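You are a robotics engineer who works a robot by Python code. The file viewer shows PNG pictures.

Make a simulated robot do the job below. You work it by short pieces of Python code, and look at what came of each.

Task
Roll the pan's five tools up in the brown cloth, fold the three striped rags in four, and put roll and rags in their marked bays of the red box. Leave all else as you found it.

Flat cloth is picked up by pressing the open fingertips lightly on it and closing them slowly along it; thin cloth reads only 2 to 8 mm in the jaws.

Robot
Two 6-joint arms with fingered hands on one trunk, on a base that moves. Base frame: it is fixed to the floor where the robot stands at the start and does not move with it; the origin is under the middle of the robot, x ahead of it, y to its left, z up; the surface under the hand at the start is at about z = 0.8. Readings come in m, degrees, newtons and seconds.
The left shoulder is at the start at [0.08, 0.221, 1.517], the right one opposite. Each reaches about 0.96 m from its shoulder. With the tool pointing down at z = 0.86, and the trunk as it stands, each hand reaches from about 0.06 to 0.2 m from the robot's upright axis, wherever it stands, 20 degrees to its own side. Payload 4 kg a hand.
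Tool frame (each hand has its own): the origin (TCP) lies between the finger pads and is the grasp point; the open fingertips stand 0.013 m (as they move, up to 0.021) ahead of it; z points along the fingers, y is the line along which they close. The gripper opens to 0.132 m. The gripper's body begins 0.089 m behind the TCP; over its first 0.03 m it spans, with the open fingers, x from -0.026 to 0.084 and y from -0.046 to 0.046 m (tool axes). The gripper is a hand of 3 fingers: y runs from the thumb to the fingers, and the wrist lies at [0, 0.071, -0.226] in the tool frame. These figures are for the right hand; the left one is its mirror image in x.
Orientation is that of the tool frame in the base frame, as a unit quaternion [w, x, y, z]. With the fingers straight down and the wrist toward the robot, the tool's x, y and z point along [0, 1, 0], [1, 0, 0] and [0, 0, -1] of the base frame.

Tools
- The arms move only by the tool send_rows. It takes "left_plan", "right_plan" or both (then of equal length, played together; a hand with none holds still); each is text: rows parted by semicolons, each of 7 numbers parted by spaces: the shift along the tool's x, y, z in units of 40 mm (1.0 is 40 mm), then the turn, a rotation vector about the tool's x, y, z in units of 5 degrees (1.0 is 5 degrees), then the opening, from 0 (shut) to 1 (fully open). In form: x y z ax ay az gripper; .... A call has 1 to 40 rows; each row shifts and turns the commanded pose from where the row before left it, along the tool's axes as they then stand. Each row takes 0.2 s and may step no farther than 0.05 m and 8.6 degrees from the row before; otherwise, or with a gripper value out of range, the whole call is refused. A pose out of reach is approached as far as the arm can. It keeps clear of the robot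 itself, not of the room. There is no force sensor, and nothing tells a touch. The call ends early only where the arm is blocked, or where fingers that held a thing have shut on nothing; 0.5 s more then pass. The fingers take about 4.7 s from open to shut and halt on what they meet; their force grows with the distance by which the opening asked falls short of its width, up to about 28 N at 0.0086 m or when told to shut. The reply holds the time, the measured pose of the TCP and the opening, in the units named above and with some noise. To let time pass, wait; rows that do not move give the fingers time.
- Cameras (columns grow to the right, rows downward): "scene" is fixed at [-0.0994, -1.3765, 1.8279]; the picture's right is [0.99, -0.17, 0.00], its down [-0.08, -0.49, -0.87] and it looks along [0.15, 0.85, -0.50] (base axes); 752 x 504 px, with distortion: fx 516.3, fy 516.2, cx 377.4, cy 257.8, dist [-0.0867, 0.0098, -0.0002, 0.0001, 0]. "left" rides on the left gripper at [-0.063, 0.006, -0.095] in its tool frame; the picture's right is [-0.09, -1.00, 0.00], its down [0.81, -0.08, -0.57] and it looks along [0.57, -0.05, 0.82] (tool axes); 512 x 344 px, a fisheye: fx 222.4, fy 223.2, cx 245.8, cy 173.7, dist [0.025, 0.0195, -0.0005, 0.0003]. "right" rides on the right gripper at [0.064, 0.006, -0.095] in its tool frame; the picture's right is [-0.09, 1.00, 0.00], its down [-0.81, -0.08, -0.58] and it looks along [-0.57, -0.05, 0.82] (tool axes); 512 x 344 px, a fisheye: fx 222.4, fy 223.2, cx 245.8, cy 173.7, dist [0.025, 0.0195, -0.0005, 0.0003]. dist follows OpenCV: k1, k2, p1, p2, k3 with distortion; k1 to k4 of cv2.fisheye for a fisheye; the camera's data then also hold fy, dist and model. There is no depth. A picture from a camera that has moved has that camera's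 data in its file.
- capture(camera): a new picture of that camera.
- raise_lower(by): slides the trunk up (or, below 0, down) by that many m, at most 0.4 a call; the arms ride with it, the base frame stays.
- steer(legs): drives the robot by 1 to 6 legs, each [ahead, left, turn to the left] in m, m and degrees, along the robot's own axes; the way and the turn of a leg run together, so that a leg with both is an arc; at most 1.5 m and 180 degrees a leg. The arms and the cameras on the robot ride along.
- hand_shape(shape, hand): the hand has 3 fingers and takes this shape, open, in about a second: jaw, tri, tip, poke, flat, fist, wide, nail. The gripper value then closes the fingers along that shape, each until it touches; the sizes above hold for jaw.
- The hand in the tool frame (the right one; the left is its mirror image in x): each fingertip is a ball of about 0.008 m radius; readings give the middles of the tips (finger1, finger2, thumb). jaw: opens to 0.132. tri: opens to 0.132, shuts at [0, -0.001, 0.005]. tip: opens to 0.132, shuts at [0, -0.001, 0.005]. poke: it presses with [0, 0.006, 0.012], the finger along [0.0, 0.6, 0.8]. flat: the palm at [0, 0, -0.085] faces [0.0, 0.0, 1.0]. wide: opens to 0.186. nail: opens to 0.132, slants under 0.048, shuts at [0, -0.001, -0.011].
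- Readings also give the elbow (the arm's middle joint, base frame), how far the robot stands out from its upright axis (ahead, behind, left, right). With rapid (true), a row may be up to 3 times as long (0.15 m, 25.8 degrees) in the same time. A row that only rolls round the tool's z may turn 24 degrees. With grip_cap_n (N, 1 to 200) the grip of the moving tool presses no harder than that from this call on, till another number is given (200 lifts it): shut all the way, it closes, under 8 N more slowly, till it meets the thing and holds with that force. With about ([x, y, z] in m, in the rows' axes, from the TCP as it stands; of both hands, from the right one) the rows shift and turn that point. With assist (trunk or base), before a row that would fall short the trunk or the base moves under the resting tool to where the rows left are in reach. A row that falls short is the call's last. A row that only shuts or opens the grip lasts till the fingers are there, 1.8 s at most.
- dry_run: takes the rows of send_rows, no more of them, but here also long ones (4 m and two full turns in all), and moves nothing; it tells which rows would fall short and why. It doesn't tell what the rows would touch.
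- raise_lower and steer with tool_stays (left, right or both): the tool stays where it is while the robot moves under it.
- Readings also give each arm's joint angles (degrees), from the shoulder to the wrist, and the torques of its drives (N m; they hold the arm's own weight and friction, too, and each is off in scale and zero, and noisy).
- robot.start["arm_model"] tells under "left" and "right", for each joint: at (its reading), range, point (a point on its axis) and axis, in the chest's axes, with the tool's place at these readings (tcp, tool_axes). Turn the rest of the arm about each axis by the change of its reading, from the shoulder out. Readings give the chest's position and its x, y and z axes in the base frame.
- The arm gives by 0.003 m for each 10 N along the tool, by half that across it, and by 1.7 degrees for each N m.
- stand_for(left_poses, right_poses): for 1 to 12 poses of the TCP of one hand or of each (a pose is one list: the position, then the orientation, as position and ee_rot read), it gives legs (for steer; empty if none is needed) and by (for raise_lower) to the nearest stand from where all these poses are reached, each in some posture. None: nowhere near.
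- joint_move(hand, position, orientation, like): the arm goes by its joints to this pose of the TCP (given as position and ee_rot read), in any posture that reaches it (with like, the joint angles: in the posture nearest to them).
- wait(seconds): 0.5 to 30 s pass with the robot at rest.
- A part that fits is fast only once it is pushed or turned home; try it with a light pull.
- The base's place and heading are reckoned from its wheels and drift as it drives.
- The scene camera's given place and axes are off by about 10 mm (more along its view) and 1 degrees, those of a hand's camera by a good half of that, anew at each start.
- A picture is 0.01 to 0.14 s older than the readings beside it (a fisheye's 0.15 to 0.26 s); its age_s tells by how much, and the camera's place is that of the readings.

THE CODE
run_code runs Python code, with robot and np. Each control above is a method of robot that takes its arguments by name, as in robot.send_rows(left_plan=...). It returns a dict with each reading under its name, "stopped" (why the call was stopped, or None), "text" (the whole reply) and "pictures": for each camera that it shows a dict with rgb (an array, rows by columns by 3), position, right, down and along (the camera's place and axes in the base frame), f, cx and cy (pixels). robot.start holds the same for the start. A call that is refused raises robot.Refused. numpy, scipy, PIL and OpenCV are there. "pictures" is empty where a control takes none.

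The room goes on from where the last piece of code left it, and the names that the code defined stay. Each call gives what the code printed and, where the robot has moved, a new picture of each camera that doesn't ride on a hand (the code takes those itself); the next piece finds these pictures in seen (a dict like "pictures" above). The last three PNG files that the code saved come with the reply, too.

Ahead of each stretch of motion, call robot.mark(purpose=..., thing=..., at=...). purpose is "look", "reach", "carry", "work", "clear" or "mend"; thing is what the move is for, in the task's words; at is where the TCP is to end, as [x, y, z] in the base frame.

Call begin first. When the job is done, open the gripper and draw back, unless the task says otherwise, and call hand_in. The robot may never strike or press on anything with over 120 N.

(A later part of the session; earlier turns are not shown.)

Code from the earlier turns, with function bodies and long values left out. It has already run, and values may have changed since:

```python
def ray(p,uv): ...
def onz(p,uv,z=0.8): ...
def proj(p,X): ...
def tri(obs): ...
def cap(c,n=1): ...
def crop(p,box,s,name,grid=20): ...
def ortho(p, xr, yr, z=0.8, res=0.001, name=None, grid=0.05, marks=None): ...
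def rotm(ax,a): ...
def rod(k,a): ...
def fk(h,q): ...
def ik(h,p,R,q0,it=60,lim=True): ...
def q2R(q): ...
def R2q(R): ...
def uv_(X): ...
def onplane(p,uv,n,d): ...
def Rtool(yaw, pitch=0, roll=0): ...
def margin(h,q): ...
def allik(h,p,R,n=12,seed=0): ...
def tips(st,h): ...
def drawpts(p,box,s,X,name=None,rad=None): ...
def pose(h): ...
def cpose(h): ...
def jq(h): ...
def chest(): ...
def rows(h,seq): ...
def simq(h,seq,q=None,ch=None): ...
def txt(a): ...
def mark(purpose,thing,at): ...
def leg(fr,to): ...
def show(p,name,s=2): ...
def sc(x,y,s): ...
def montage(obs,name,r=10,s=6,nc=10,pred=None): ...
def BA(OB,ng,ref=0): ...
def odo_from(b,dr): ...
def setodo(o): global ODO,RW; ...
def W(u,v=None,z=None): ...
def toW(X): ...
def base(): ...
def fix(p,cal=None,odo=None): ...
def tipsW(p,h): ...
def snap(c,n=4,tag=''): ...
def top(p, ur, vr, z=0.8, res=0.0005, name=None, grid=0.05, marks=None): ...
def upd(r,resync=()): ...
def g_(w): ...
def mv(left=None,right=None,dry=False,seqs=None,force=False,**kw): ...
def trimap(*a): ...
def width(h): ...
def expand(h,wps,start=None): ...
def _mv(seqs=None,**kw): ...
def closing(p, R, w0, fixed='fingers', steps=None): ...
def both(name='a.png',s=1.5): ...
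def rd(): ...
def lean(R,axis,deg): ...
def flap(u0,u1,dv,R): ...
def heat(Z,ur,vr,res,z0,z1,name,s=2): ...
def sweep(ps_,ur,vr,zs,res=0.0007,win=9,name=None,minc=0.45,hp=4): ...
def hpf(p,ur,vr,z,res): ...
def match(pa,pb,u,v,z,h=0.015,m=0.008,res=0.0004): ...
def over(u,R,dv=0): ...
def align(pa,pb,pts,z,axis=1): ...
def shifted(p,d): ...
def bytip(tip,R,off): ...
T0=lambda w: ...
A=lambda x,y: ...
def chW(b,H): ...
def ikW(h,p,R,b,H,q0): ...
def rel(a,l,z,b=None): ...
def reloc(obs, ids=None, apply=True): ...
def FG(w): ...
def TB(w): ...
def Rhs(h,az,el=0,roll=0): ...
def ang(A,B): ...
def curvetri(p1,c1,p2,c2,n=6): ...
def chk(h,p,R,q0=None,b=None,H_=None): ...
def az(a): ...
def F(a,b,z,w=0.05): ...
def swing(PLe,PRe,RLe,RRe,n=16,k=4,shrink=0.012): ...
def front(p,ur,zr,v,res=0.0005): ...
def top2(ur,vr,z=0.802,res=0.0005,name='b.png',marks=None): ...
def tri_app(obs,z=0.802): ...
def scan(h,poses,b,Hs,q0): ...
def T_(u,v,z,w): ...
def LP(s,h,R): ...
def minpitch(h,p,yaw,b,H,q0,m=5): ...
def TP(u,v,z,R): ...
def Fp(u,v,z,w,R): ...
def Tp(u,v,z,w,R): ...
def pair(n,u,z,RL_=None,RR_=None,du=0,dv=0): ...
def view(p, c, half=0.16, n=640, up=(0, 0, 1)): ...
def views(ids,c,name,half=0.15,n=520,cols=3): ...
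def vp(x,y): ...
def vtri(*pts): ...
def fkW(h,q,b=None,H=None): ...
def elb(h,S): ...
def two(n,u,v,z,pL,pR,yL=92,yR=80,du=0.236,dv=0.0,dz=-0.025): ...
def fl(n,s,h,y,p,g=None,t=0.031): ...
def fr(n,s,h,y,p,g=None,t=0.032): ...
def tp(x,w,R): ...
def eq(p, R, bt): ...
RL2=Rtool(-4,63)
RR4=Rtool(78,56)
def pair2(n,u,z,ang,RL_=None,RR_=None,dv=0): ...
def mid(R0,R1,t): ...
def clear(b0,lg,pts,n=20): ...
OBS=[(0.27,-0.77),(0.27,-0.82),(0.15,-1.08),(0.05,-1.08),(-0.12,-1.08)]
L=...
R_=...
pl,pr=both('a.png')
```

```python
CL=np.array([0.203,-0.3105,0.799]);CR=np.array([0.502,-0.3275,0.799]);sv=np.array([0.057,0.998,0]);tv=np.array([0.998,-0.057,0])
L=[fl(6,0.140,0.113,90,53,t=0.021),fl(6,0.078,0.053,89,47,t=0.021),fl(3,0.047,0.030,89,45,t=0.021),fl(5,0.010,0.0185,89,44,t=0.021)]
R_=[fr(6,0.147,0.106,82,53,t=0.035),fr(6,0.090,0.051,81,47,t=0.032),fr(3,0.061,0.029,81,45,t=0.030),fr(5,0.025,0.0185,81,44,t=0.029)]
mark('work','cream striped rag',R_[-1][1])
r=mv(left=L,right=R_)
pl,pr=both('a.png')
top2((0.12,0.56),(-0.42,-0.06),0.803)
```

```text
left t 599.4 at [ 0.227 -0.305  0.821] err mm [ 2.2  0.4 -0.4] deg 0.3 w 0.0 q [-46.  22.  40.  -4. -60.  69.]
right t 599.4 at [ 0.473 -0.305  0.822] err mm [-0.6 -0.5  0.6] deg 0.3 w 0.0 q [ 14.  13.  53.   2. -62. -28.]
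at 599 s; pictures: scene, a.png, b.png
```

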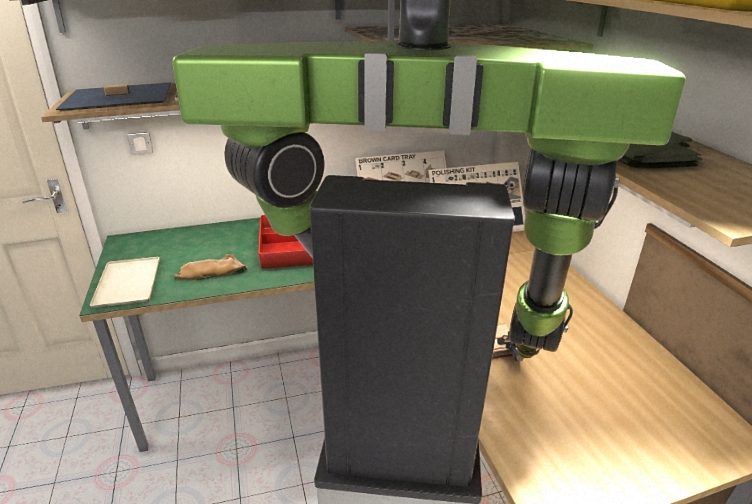

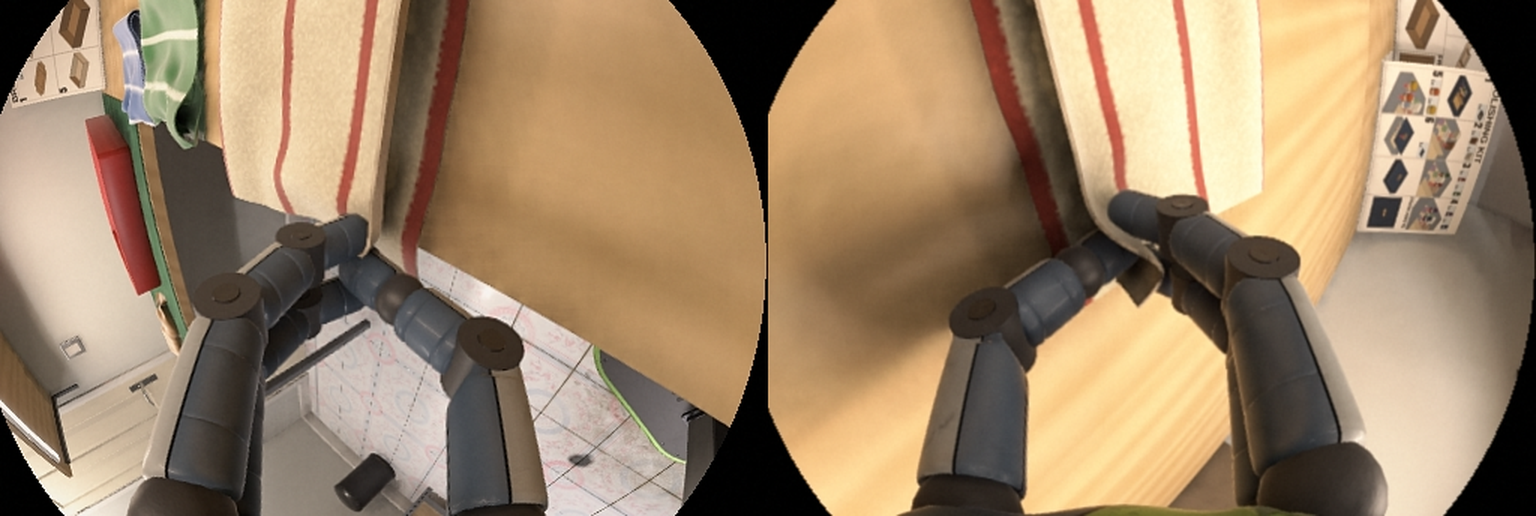

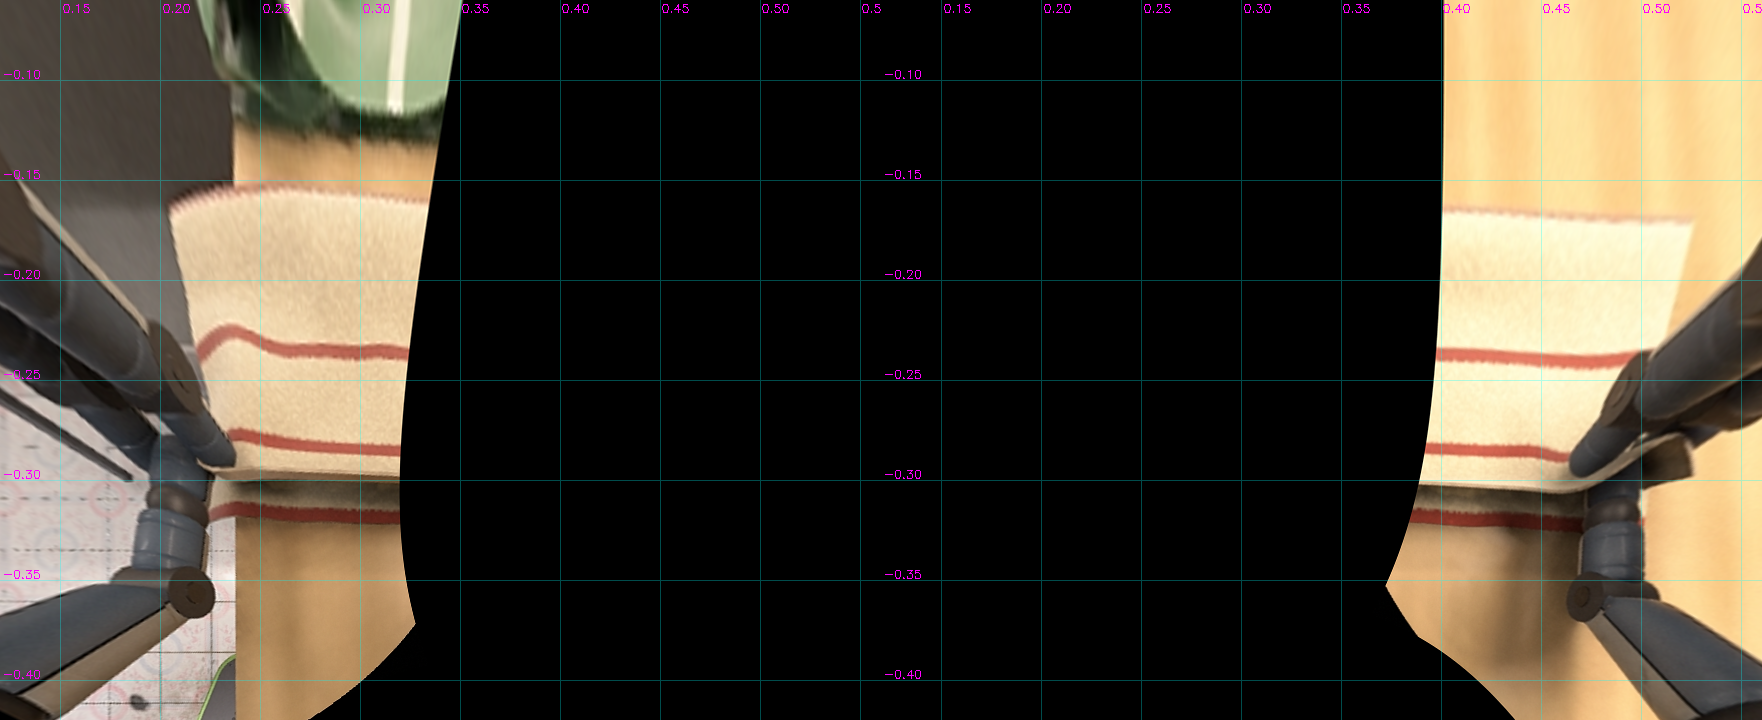

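```python
P,R=cpose('right');thr=P+R@TB(0.0);d=az(-40)
R2=Rtool(81,42)
R_=[(4,tp(thr+[0,0,-0.002],0.018,R),R,g_(0.018)),(6,tp(thr+0.045*d+[0,0,-0.001],0.018,R2),R2,None),(3,tp(thr+0.062*d+[0,0,0.03],0.018,R2),R2,None)]
P,R=cpose('left');thl=P+R@TB(0.0);Ra=Rtool(82,45)
L=[(10,None,None,None),(3,tp(thl+[0,0,-0.001],0.014,R),R,g_(0.014)),(4,tp(thl+[-0.022,-0.025,-0.002],0.014,Ra),Ra,None)]
mark('clear','cream striped rag',R_[-1][1])
r=mv(left=L,right=R_)
pl,pr=both('a.png')
top2((0.12,0.56),(-0.42,-0.06),0.803)
```

```text
left t 603.5 at [ 0.204 -0.324  0.824] err mm [ 0.7  1.1 -0.3] deg 0.4 w 0.014 q [-47.  12.  54.  -5. -64.  63.]
right t 603.5 at [ 0.523 -0.337  0.858] err mm [0.1 0.  1.1] deg 0.3 w 0.0175 q [ 21.  12.  62.   1. -72. -35.]
at 603 s; pictures: scene, a.png, b.png
```

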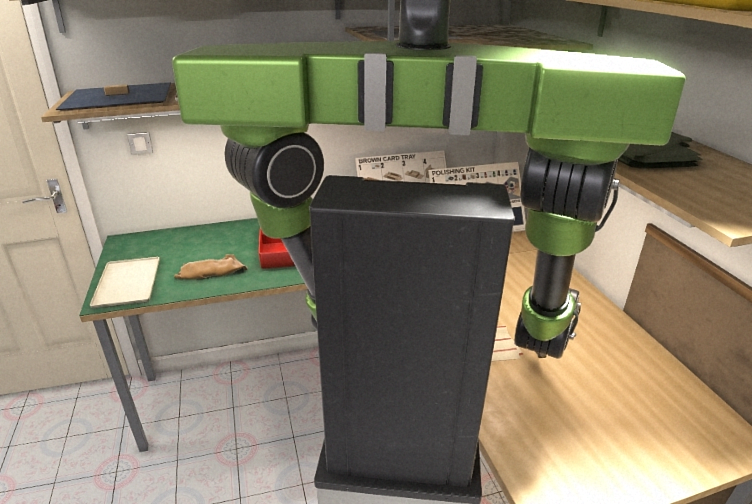

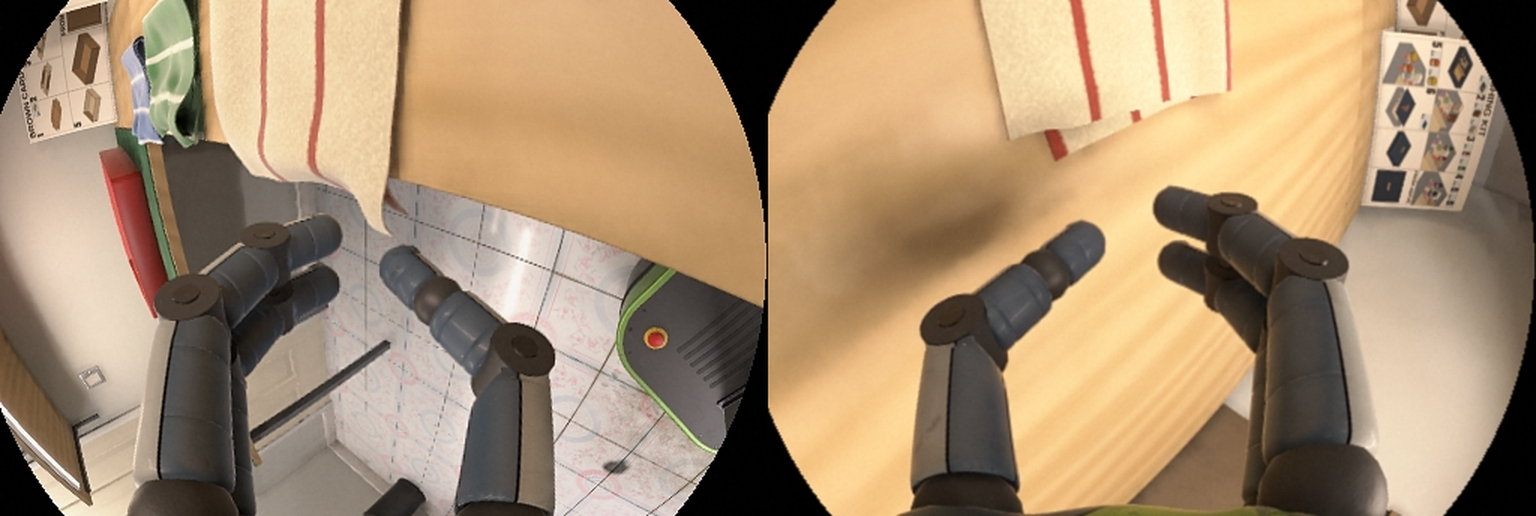

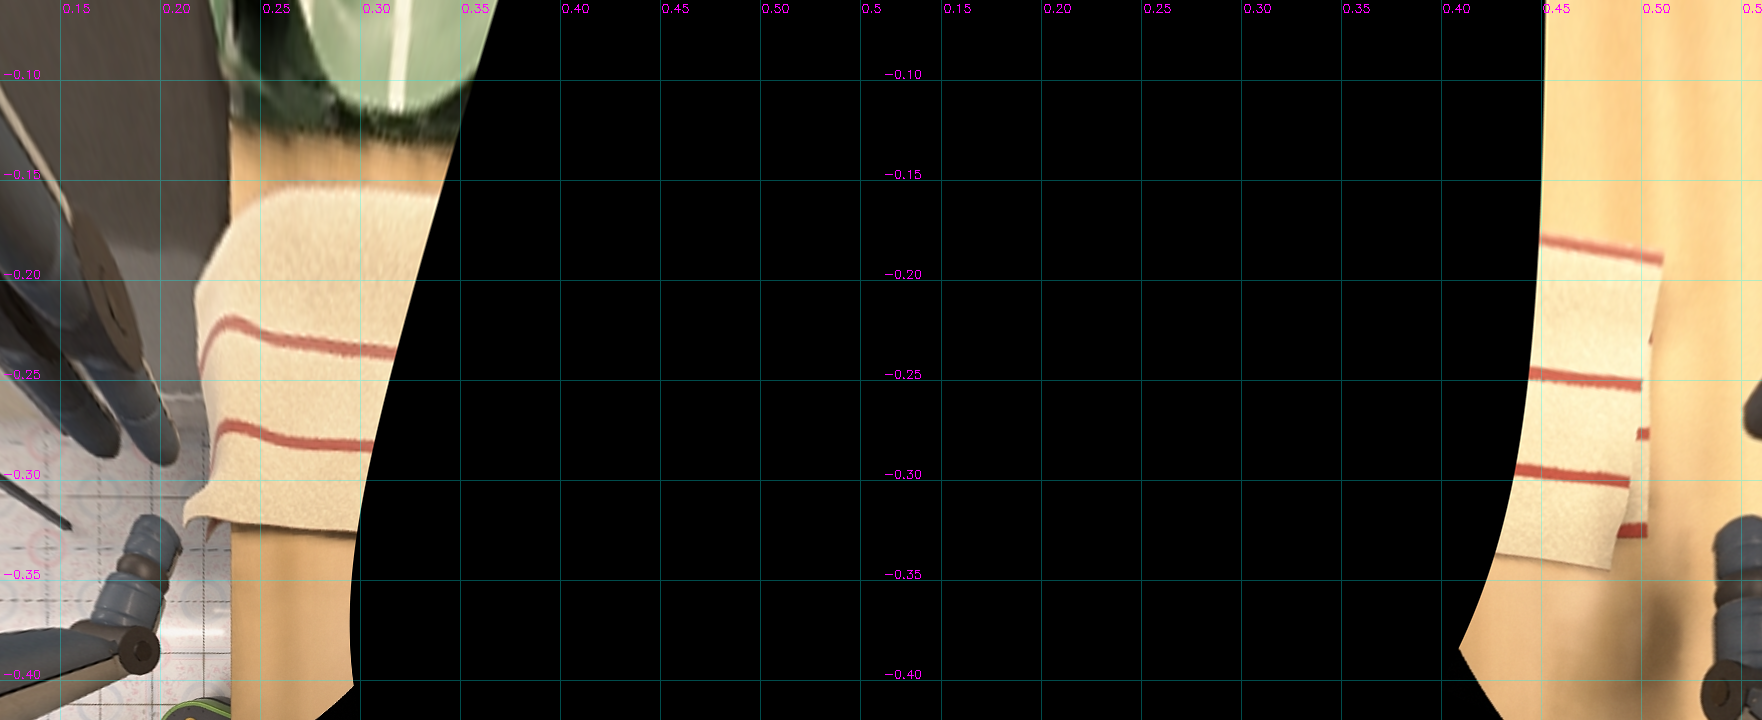

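```python
Rm=Rtool(82,37);w1=0.018
R_=[(5,Tp(0.474,-0.246,0.83,w1,Rm),Rm,None),(3,Tp(0.470,-0.243,0.8078,w1,Rm),Rm,None),(1,None,None,None),(5,Tp(0.481,-0.228,0.8078,w1,Rm),Rm,None),(1,None,None,None),(3,Tp(0.478,-0.238,0.845,w1,Rm),Rm,None),(3,Tp(0.46,-0.30,0.86,w1,Rtool(82,42)),Rtool(82,42),None)]
mark('mend','cream striped rag',R_[3][1])
r=mv(right=R_)
pl,pr=both('a.png')
top2((0.12,0.56),(-0.42,-0.06),0.803)
```

```text
DRY: ['right hand would fall short: row 8, 11, 12, 13 (row 8: the arm is stretched; short by 0.004 m and 0.0 degrees; another posture of the arm reaches the last pose; with assist the robot looks for a place from which the rows are in reach)']
Traceback (most recent call last):
  File "code294", line 4, in <module>
    r=mv(right=R_)
  File "code17", line 11, in mv
    if not dry and not force: raise RuntimeError('dry run')
                              ^^^^^^^^^^^^^^^^^^^^^^^^^^^^^
RuntimeError: dry run
at 603 s; pictures: scene
```

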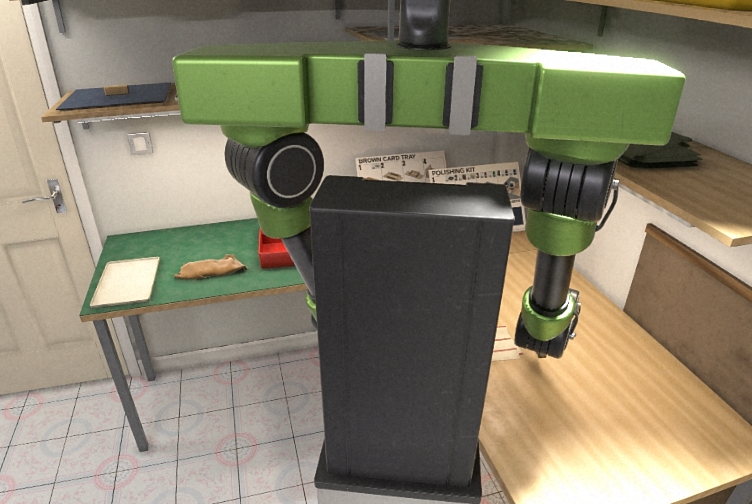

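```python
b6=(0.015,-0.645,70.4);print(clear(base(),leg(base(),b6),OBS))
RR3=Rtool(78,61)
scan('left',[(Tp(0.185,-0.187,0.775,0.05,RL2),RL2),(Tp(0.222,-0.187,0.755,0.056,RL2),RL2),(TP(0.22,-0.187,0.81,RL2),RL2),(TP(0.40,-0.187,0.91,RL2),RL2),(TP(0.18,-0.187,1.06,RL2),RL2)],b6,[1.563,1.543,1.52],[-12,10,50,26,-52,-76])
scan('right',[(Tp(0.481,-0.228,0.8078,w1,Rm),Rm),(Tp(0.22,-0.29,0.753,0.066,RR3),RR3),(TP(0.18,-0.285,1.06,RR4),RR4)],b6,[1.563,1.543,1.52],jq('right'))
views([pl],(0.22,-0.25,0.79),'b.png',half=0.1,n=800,cols=1)
```

```text
[0.032 0.049 0.086 0.056 0.102]
1.563  | ok j3  39 | NO j3  10 | ok j3  38 | ok j3  38 | ok j5  22
1.543  | ok j3  49 | ok j3  33 | ok j3  48 | ok j3  46 | ok j5  19
1.52  | ok j3  57 | ok j3  45 | ok j3  56 | ok j3  53 | ok j5  15
1.563  | ok j5  43 | ok j2  54 | ok j3  21
1.543  | ok j5  39 | ok j2  51 | ok j3  18
1.52  | ok j5  34 | ok j2  49 | ok j3  14
at 603 s; pictures: b.png
```

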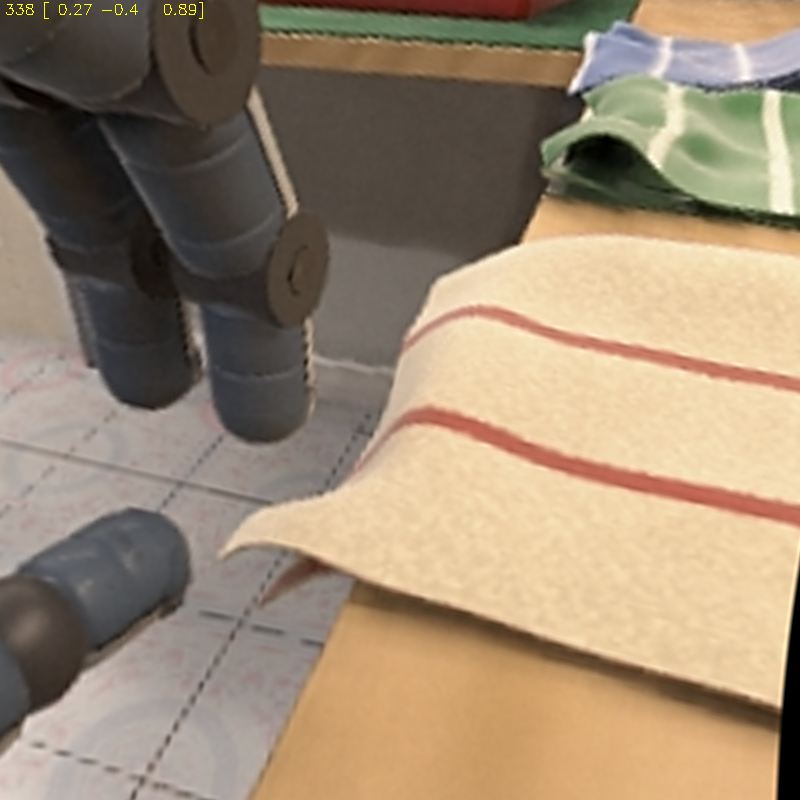

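```python
dH=-0.025
pLq,RLq=eq(Tp(0.175,-0.19,0.772-dH,0.056,RL2),RL2,b6);pRq,RRq=eq(Tp(0.478,-0.262,0.84-dH,w1,Rm),Rm,b6)
print(pLq,pRq)
L=[(6,(0.17,-0.325,0.838),Rtool(48,53),g_(0.056)),(9,pLq,RLq,None)]
R_=[(15,pRq,RRq,None)]
mark('reach','cream striped rag',Tp(0.175,-0.19,0.772,0.056,RL2))
r=mv(left=L,right=R_)
r=robot.steer(legs=[leg(base(),b6)]);upd(r,('left','right'));print(r['stopped'],base())
r=robot.raise_lower(by=dH);upd(r,('left','right'));print(r['stopped'],pose('left')[0],pose('right')[0],chest()[0])
pl,pr=both('a.png')
top2((0.12,0.56),(-0.42,-0.06),0.803)
views([pl],(0.22,-0.23,0.79),'c.png',half=0.1,n=800,cols=1)
```

```text
[ 0.167 -0.292  0.832] [ 0.455 -0.365  0.879]
left t 607.9 at [ 0.168 -0.292  0.831] err mm [ 1.2  0.4 -0.9] deg 0.2 w 0.055 q [-11.   8.  53.  26. -53. -78.]
right t 607.9 at [ 0.455 -0.364  0.879] err mm [0.2 1.  0.3] deg 0.4 w 0.0175 q [ 15.   2.  80.  -1. -84. -26.]
None (0.01361909838184296, -0.6515821699433177, 70.2711702069455)
None [ 0.19  -0.193  0.806] [ 0.479 -0.252  0.855] [ 0.069 -0.663  1.538]
at 611 s; pictures: scene, a.png, b.png, c.png
```

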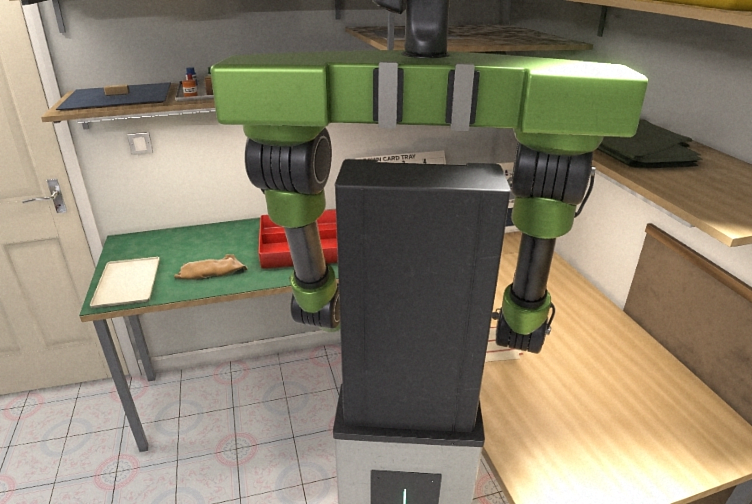

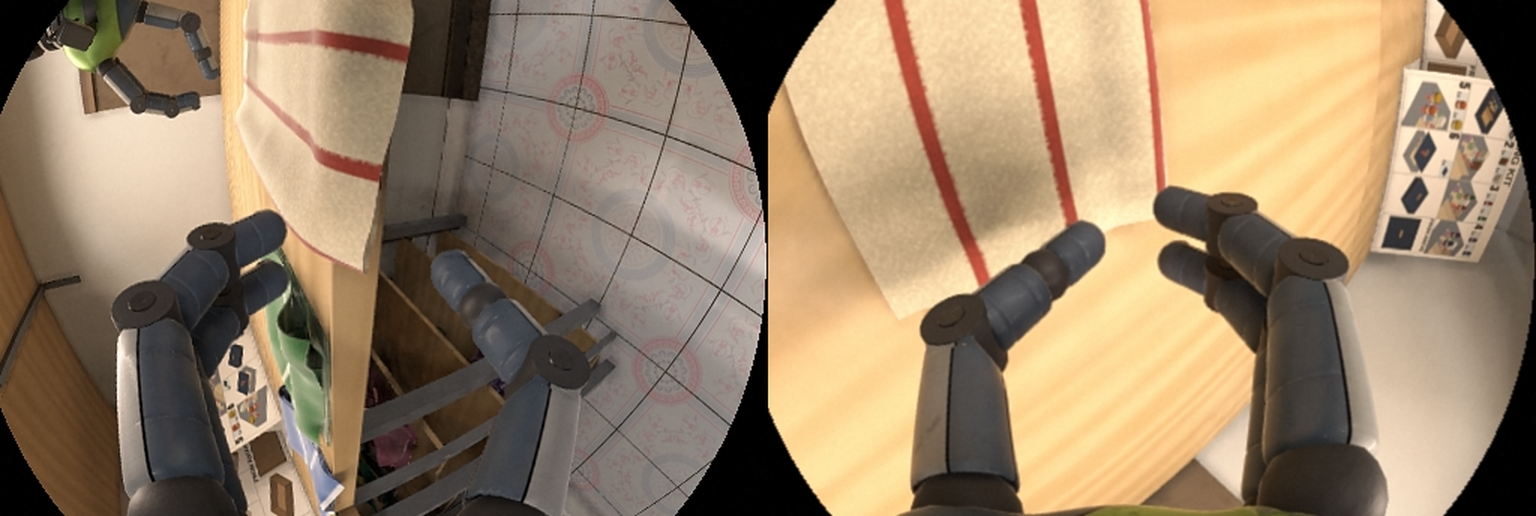

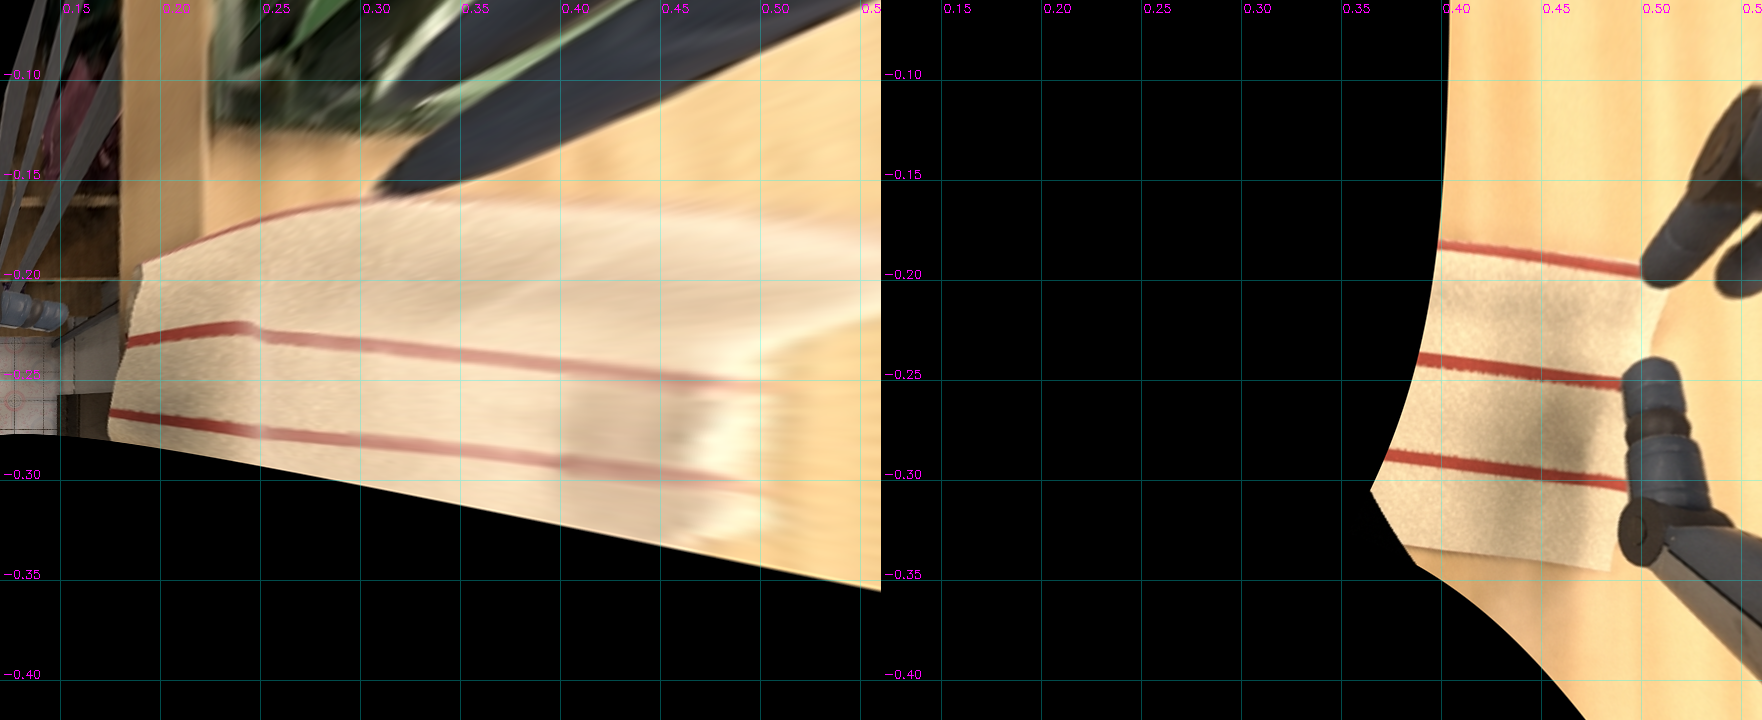

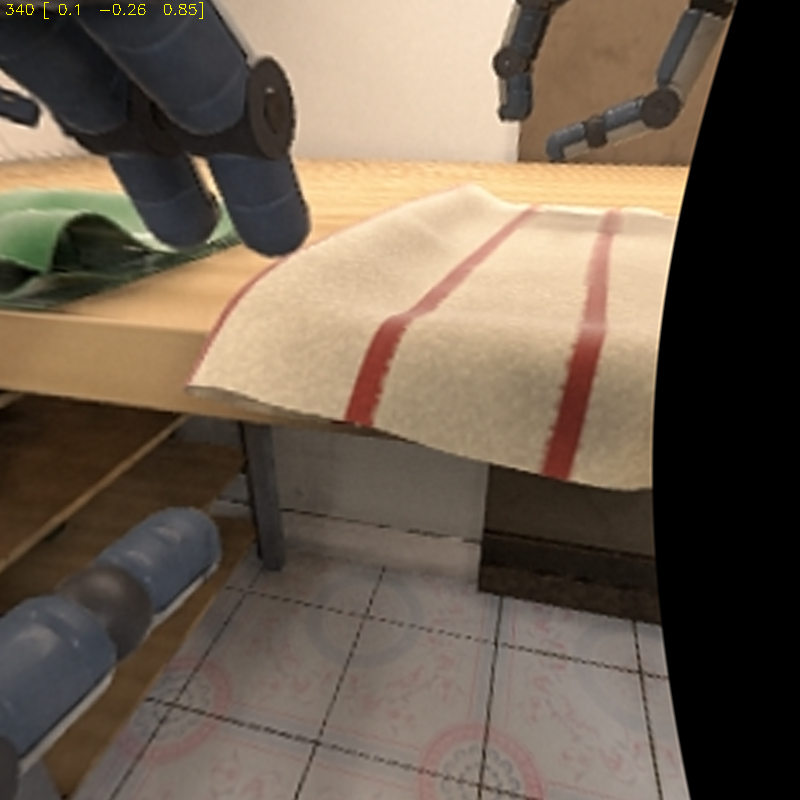

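```python
idl0=pl['id']
R_=[(4,Tp(0.470,-0.243,0.8078,w1,Rm),Rm,None),(1,None,None,None),(5,Tp(0.483,-0.228,0.8078,w1,Rm),Rm,None),(1,None,None,None),(3,Tp(0.481,-0.236,0.845,w1,Rm),Rm,None),(4,Tp(0.45,-0.32,0.865,w1,Rtool(82,40)),Rtool(82,40),None)]
mark('mend','cream striped rag',R_[2][1])
r=mv(right=R_)
pl,pr=both('a.png')
top2((0.12,0.56),(-0.42,-0.06),0.803)
views([pl,idl0],(0.22,-0.23,0.79),'c.png',half=0.1,n=700,cols=2)
```

```text
right t 615.5 at [ 0.452 -0.309  0.879] err mm [ 0.6  0.2 -0.8] deg 0.3 w 0.0175 q [ 18. -10.  95.  -0. -86. -30.]
at 615 s; pictures: scene, a.png, b.png, c.png
```

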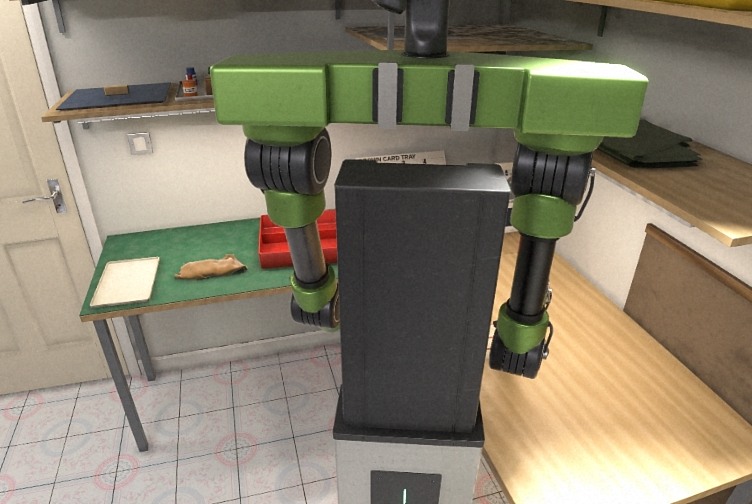

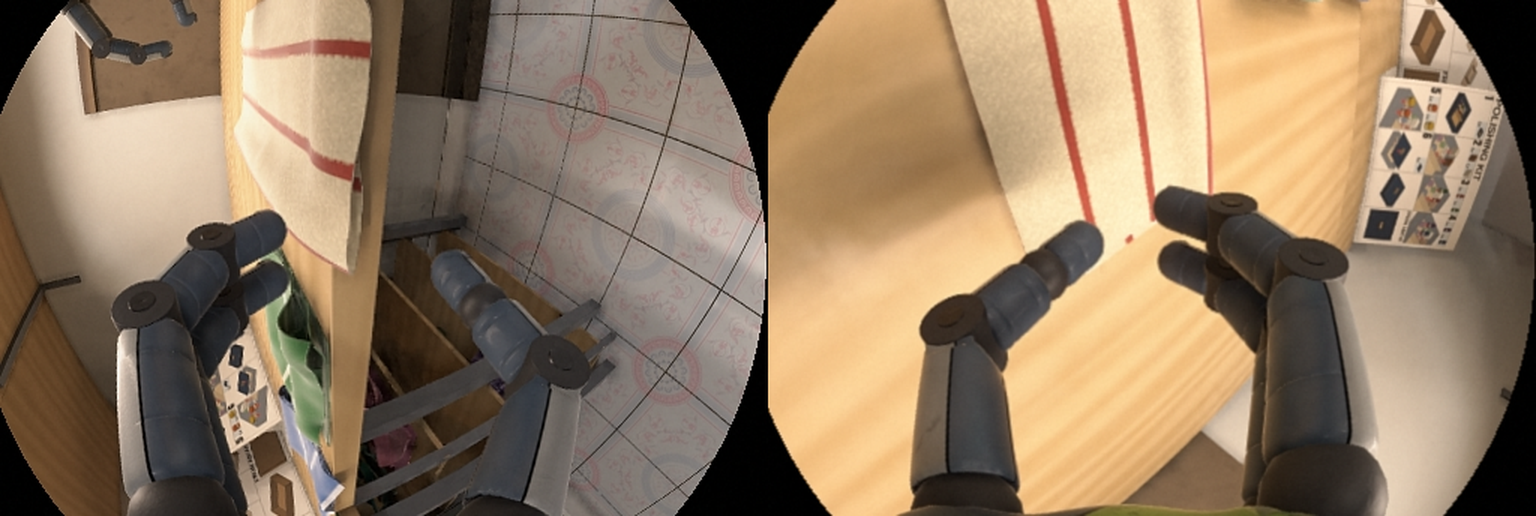

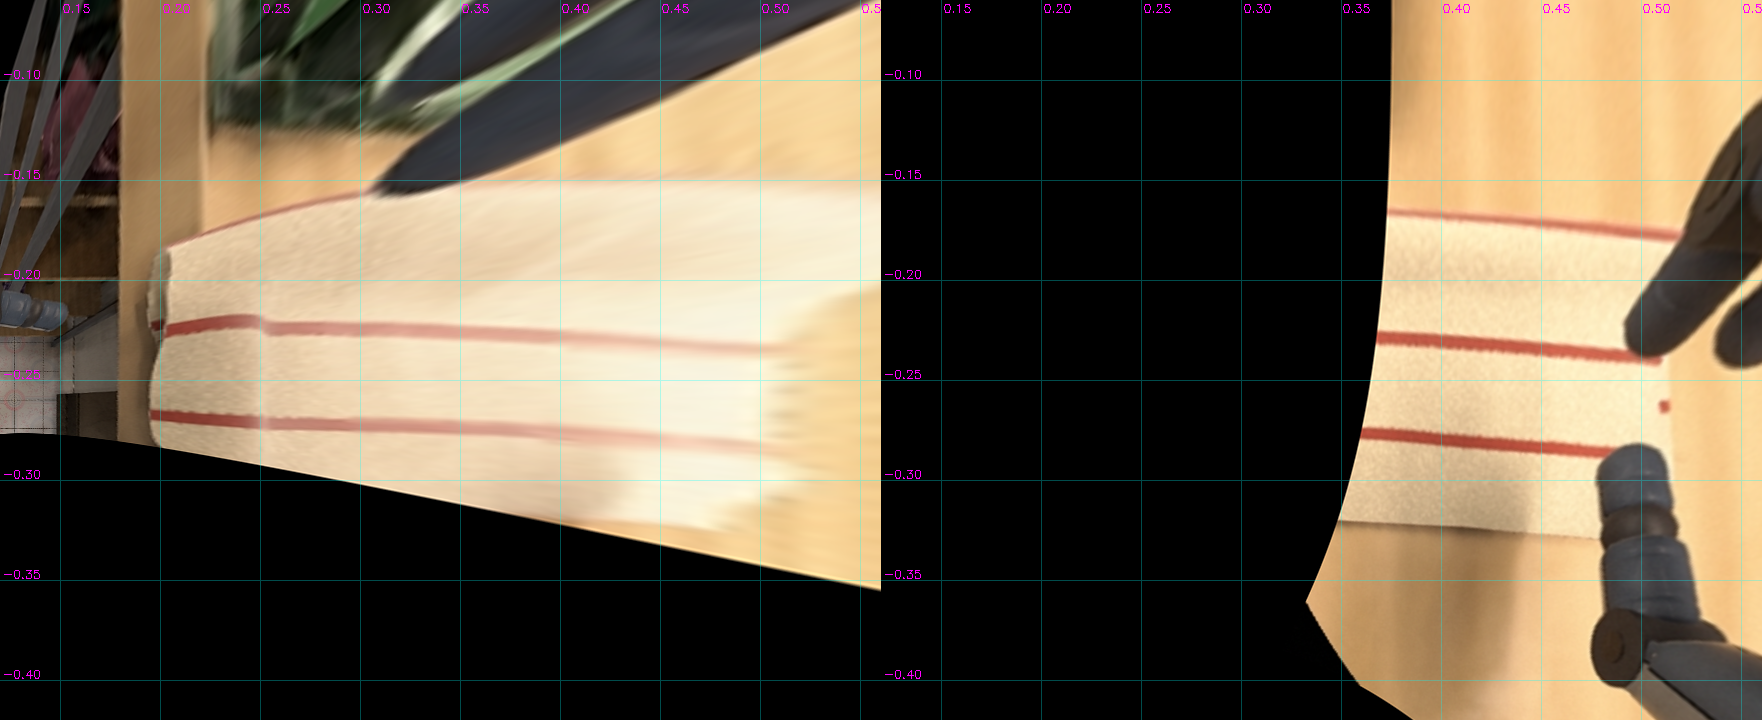

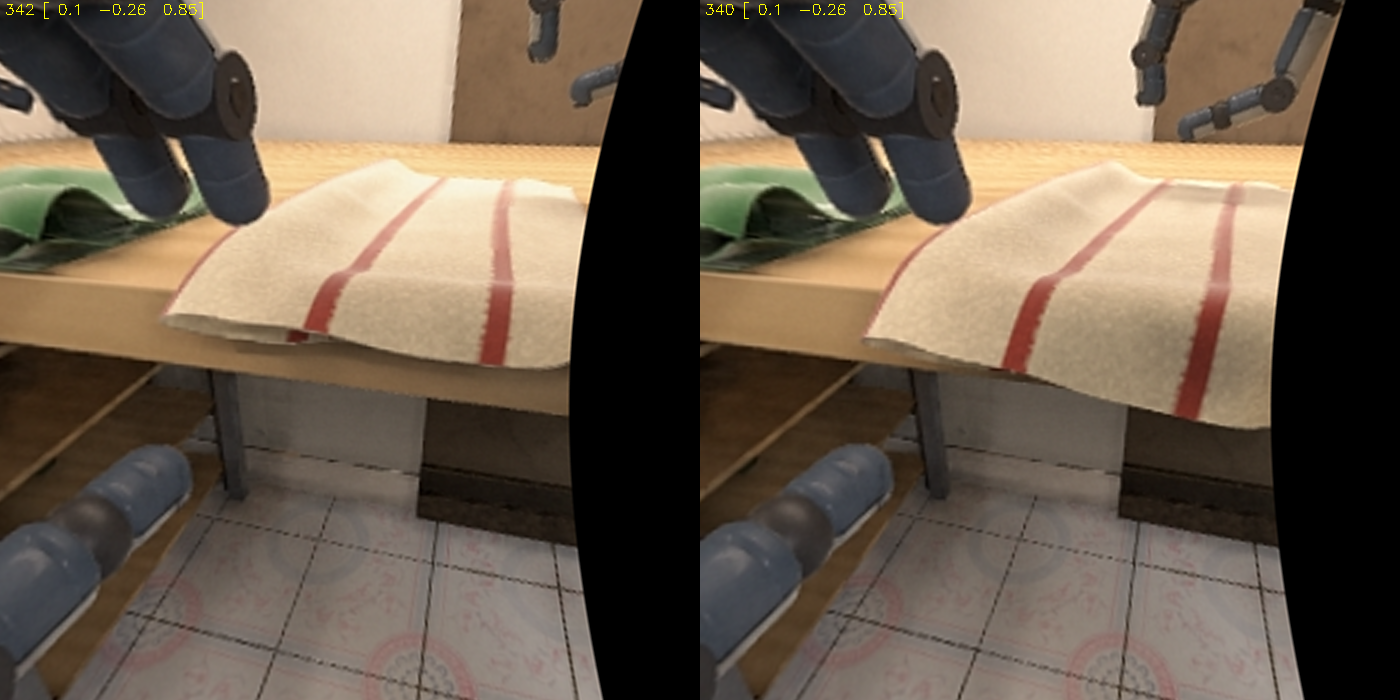

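```python
w1=0.056
R_=[(7,Tp(0.29,-0.35,0.852,0.04,Rtool(80,48)),Rtool(80,48),g_(w1)),(4,Tp(0.208,-0.36,0.835,w1,Rtool(79,54)),Rtool(79,54),None),(6,Tp(0.208,-0.352,0.762,w1,Rtool(78,57)),Rtool(78,57),None)]
S=mv(right=R_,dry=True)
print([ (s[0]+s[1]@TB(w1)).round(3).tolist() for s in S['right'][7:]])
mark('reach','cream striped rag',R_[-1][1])
r=mv(right=R_)
pl,pr=both('a.png')
views([pl,pr],(0.22,-0.25,0.79),'c.png',half=0.1,n=760,cols=2)
```

```text
right n 17 step 0.027 rot 1.5 ikerr 0.0000@8 margin [ 65.  39.  42. 151.  31. 130.] dq 10 qend [-42. -21.  83. -13. -48.  42.]
[[0.264, -0.357, 0.844], [0.238, -0.359, 0.842], [0.217, -0.36, 0.839], [0.208, -0.36, 0.835], [0.208, -0.359, 0.828], [0.208, -0.358, 0.815], [0.208, -0.356, 0.799], [0.208, -0.355, 0.784], [0.208, -0.353, 0.77], [0.208, -0.352, 0.762]]
right t 619.3 at [ 0.211 -0.335  0.795] err mm [-0.2  0.5 -0.3] deg 0.3 w 0.0546 q [-42. -22.  83. -13. -48.  42.]
at 619 s; pictures: scene, a.png, c.png
```

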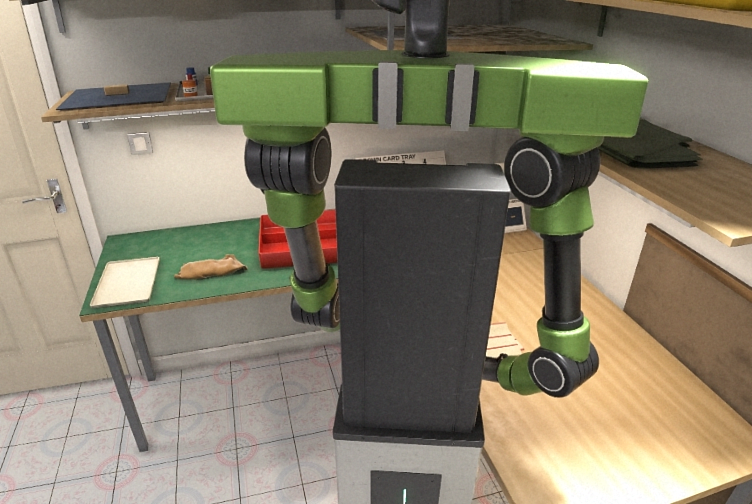

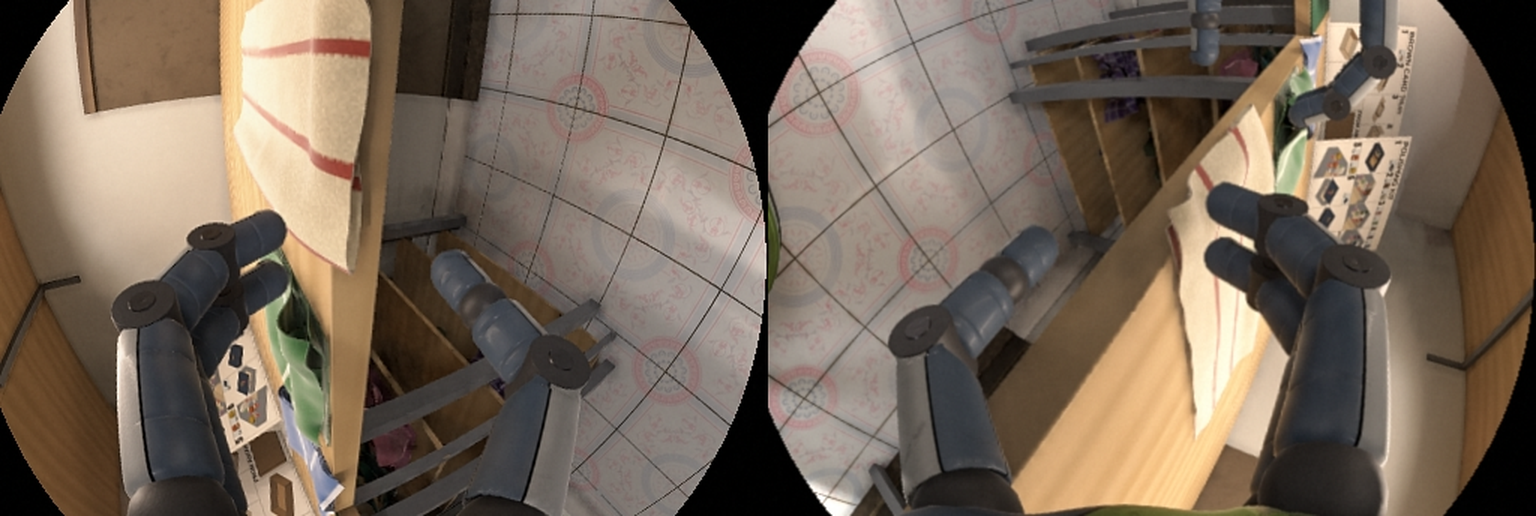

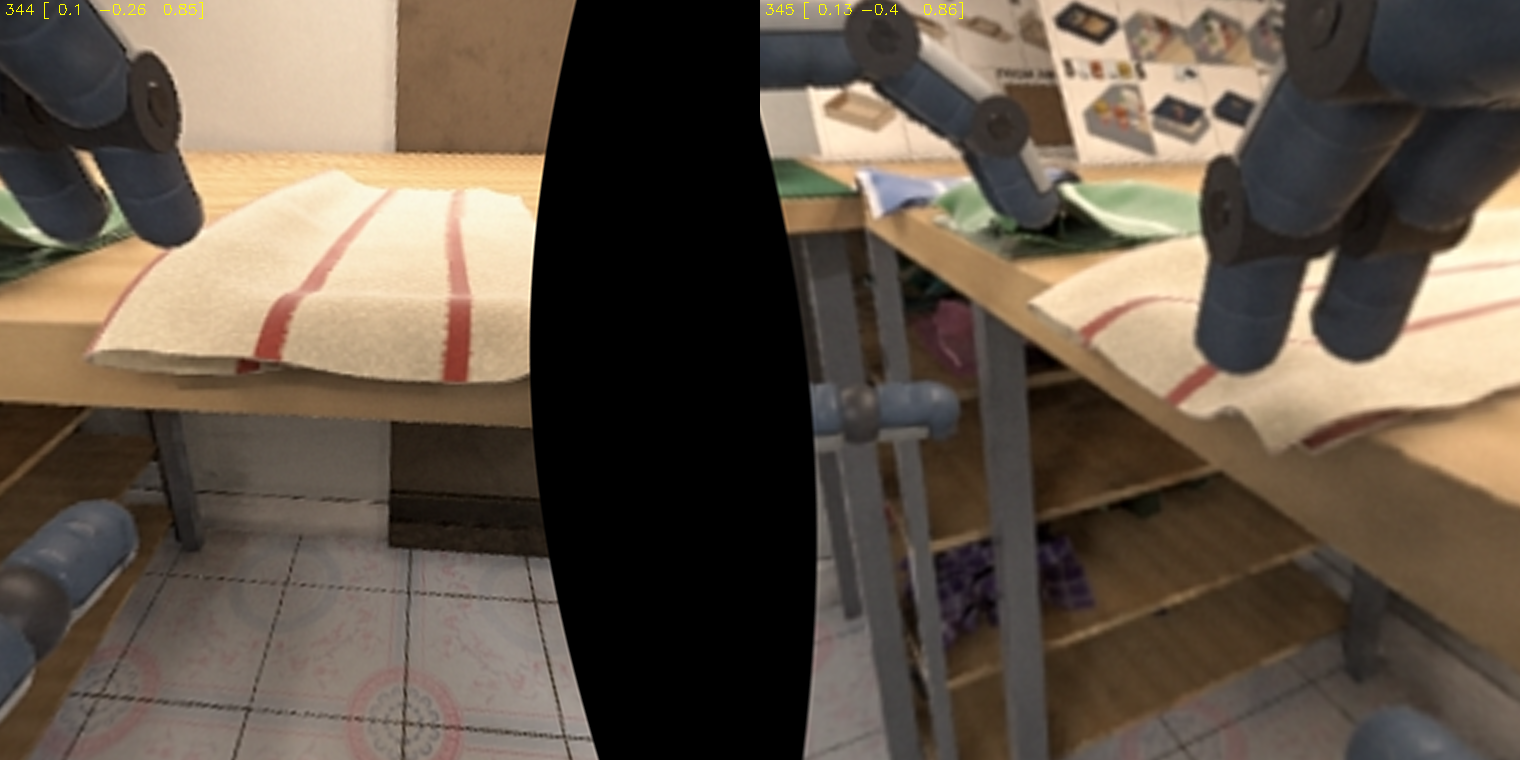

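```python
print('fold',vtri((86,356),(1028,302)),'S4',vtri((267,360),(1083,334)),'S2b',vtri((247,374),(1086,346)),'S5',vtri((456,382),(1172,403)))
for q in [(20,320),(80,324),(1390,447),(1500,497),(1000,260)]:
    p,uv=vp(*q);print('top',q,onz(p,uv,0.799).round(4))
for q in [(60,403),(500,425),(1250,492),(1500,685)]:
    p,uv=vp(*q);print('low',q,onz(p,uv,0.769).round(4))
for q in [(1275,452),(1305,450),(1235,408),(1380,420)]:
    p,uv=vp(*q);print(q,[onz(p,uv,z).round(3).tolist() for z in (0.785,0.793,0.801)])
```

```text
fold (array([ 0.221, -0.17 ,  0.793]), [[0.7, -0.1], [0.4, 0.2]]) S4 (array([ 0.218, -0.221,  0.795]), [[0.5, -0.0], [0.3, 0.1]]) S2b (array([ 0.222, -0.213,  0.789]), [[0.5, -0.0], [0.3, 0.1]]) S5 (array([ 0.218, -0.27 ,  0.791]), [[0.2, -0.0], [0.1, 0.1]])
top (20, 320) [[ 0.232 -0.144  0.799]]
top (80, 324) [[ 0.23  -0.163  0.799]]
top (1390, 447) [[ 0.231 -0.323  0.799]]
top (1500, 497) [[ 0.232 -0.344  0.799]]
top (1000, 260) [[ 0.226 -0.125  0.799]]
low (60, 403) [[ 0.236 -0.145  0.769]]
low (500, 425) [[ 0.234 -0.285  0.769]]
low (1250, 492) [[ 0.233 -0.283  0.769]]
low (1500, 685) [[ 0.229 -0.352  0.769]]
(1275, 452) [[[0.23, -0.293, 0.785]], [[0.22, -0.305, 0.793]], [[0.209, -0.317, 0.801]]]
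(1305, 450) [[[0.237, -0.295, 0.785]], [[0.225, -0.307, 0.793]], [[0.214, -0.319, 0.801]]]
(1235, 408) [[[0.238, -0.269, 0.785]], [[0.226, -0.283, 0.793]], [[0.214, -0.298, 0.801]]]
(1380, 420) [[[0.264, -0.292, 0.785]], [[0.25, -0.304, 0.793]], [[0.235, -0.316, 0.801]]]
at 619 s; pictures: none, as the robot has not moved
```

```python
vL,vR=-0.186,-0.288
RLa=Rtool(-2,60);RRa=Rtool(78,58);wa=0.05
L=[(3,Tp(0.20,vL,0.768,0.054,RLa),RLa,g_(0.054)),(4,Tp(0.2225,vL,0.770,0.054,RLa),RLa,None),(2,Tp(0.2220,vL,0.780,wa,RLa),RLa,g_(wa)),(2,Tp(0.2180,vL,0.788,0.044,RLa),RLa,g_(0.044)),(3,Tp(0.2215,vL,0.7935,0.036,RLa),RLa,g_(0.036))]
R_=[(3,Tp(0.217,-0.32,0.764,0.056,RRa),RRa,None),(4,Tp(0.2220,vR,0.770,0.054,RRa),RRa,g_(0.054)),(2,Tp(0.2215,vR,0.780,wa,RRa),RRa,g_(wa)),(2,Tp(0.2180,vR,0.788,0.044,RRa),RRa,g_(0.044)),(3,Tp(0.2210,vR,0.7935,0.036,RRa),RRa,g_(0.036))]
mark('reach','cream striped rag',R_[-1][1])
r=mv(left=L,right=R_);rd()
pl,pr=both('a.png')
views([pl,pr],(0.22,-0.24,0.80),'c.png',half=0.09,n=760,cols=2)
```

```text
left t 622.6 at [ 0.231 -0.186  0.819] err mm [-0.6  0.3  0. ] deg 0.2 w 0.0374 q [-17.  10.  54.  20. -54. -65.]
right t 622.6 at [ 0.223 -0.278  0.818] err mm [ 0.  -0.3 -0.4] deg 0.2 w 0.0347 q [-34. -17.  84. -10. -51.  32.]
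left tipsW [[0.2477, -0.199, 0.8388], [0.2483, -0.174, 0.838], [0.221, -0.1858, 0.7931]] tool [[-0.0123, 0.0259, 0.0049], [0.0127, 0.0251, 0.0051], [-0.0001, -0.0273, 0.0044]] tq [-0.04, 10.73, -0.62, 6.97, 0.35, 0.16, 0.03]
right tipsW [[0.2152, -0.2581, 0.8376], [0.2383, -0.2629, 0.8363], [0.2209, -0.2887, 0.7935]] tool [[0.0121, 0.0257, 0.0044], [-0.0115, 0.0247, 0.0052], [0.0, -0.0269, 0.0034]] tq [3.22, 3.12, 0.24, 5.9, -0.59, 0.15, -0.03]
at 623 s; pictures: scene, a.png, c.png
```

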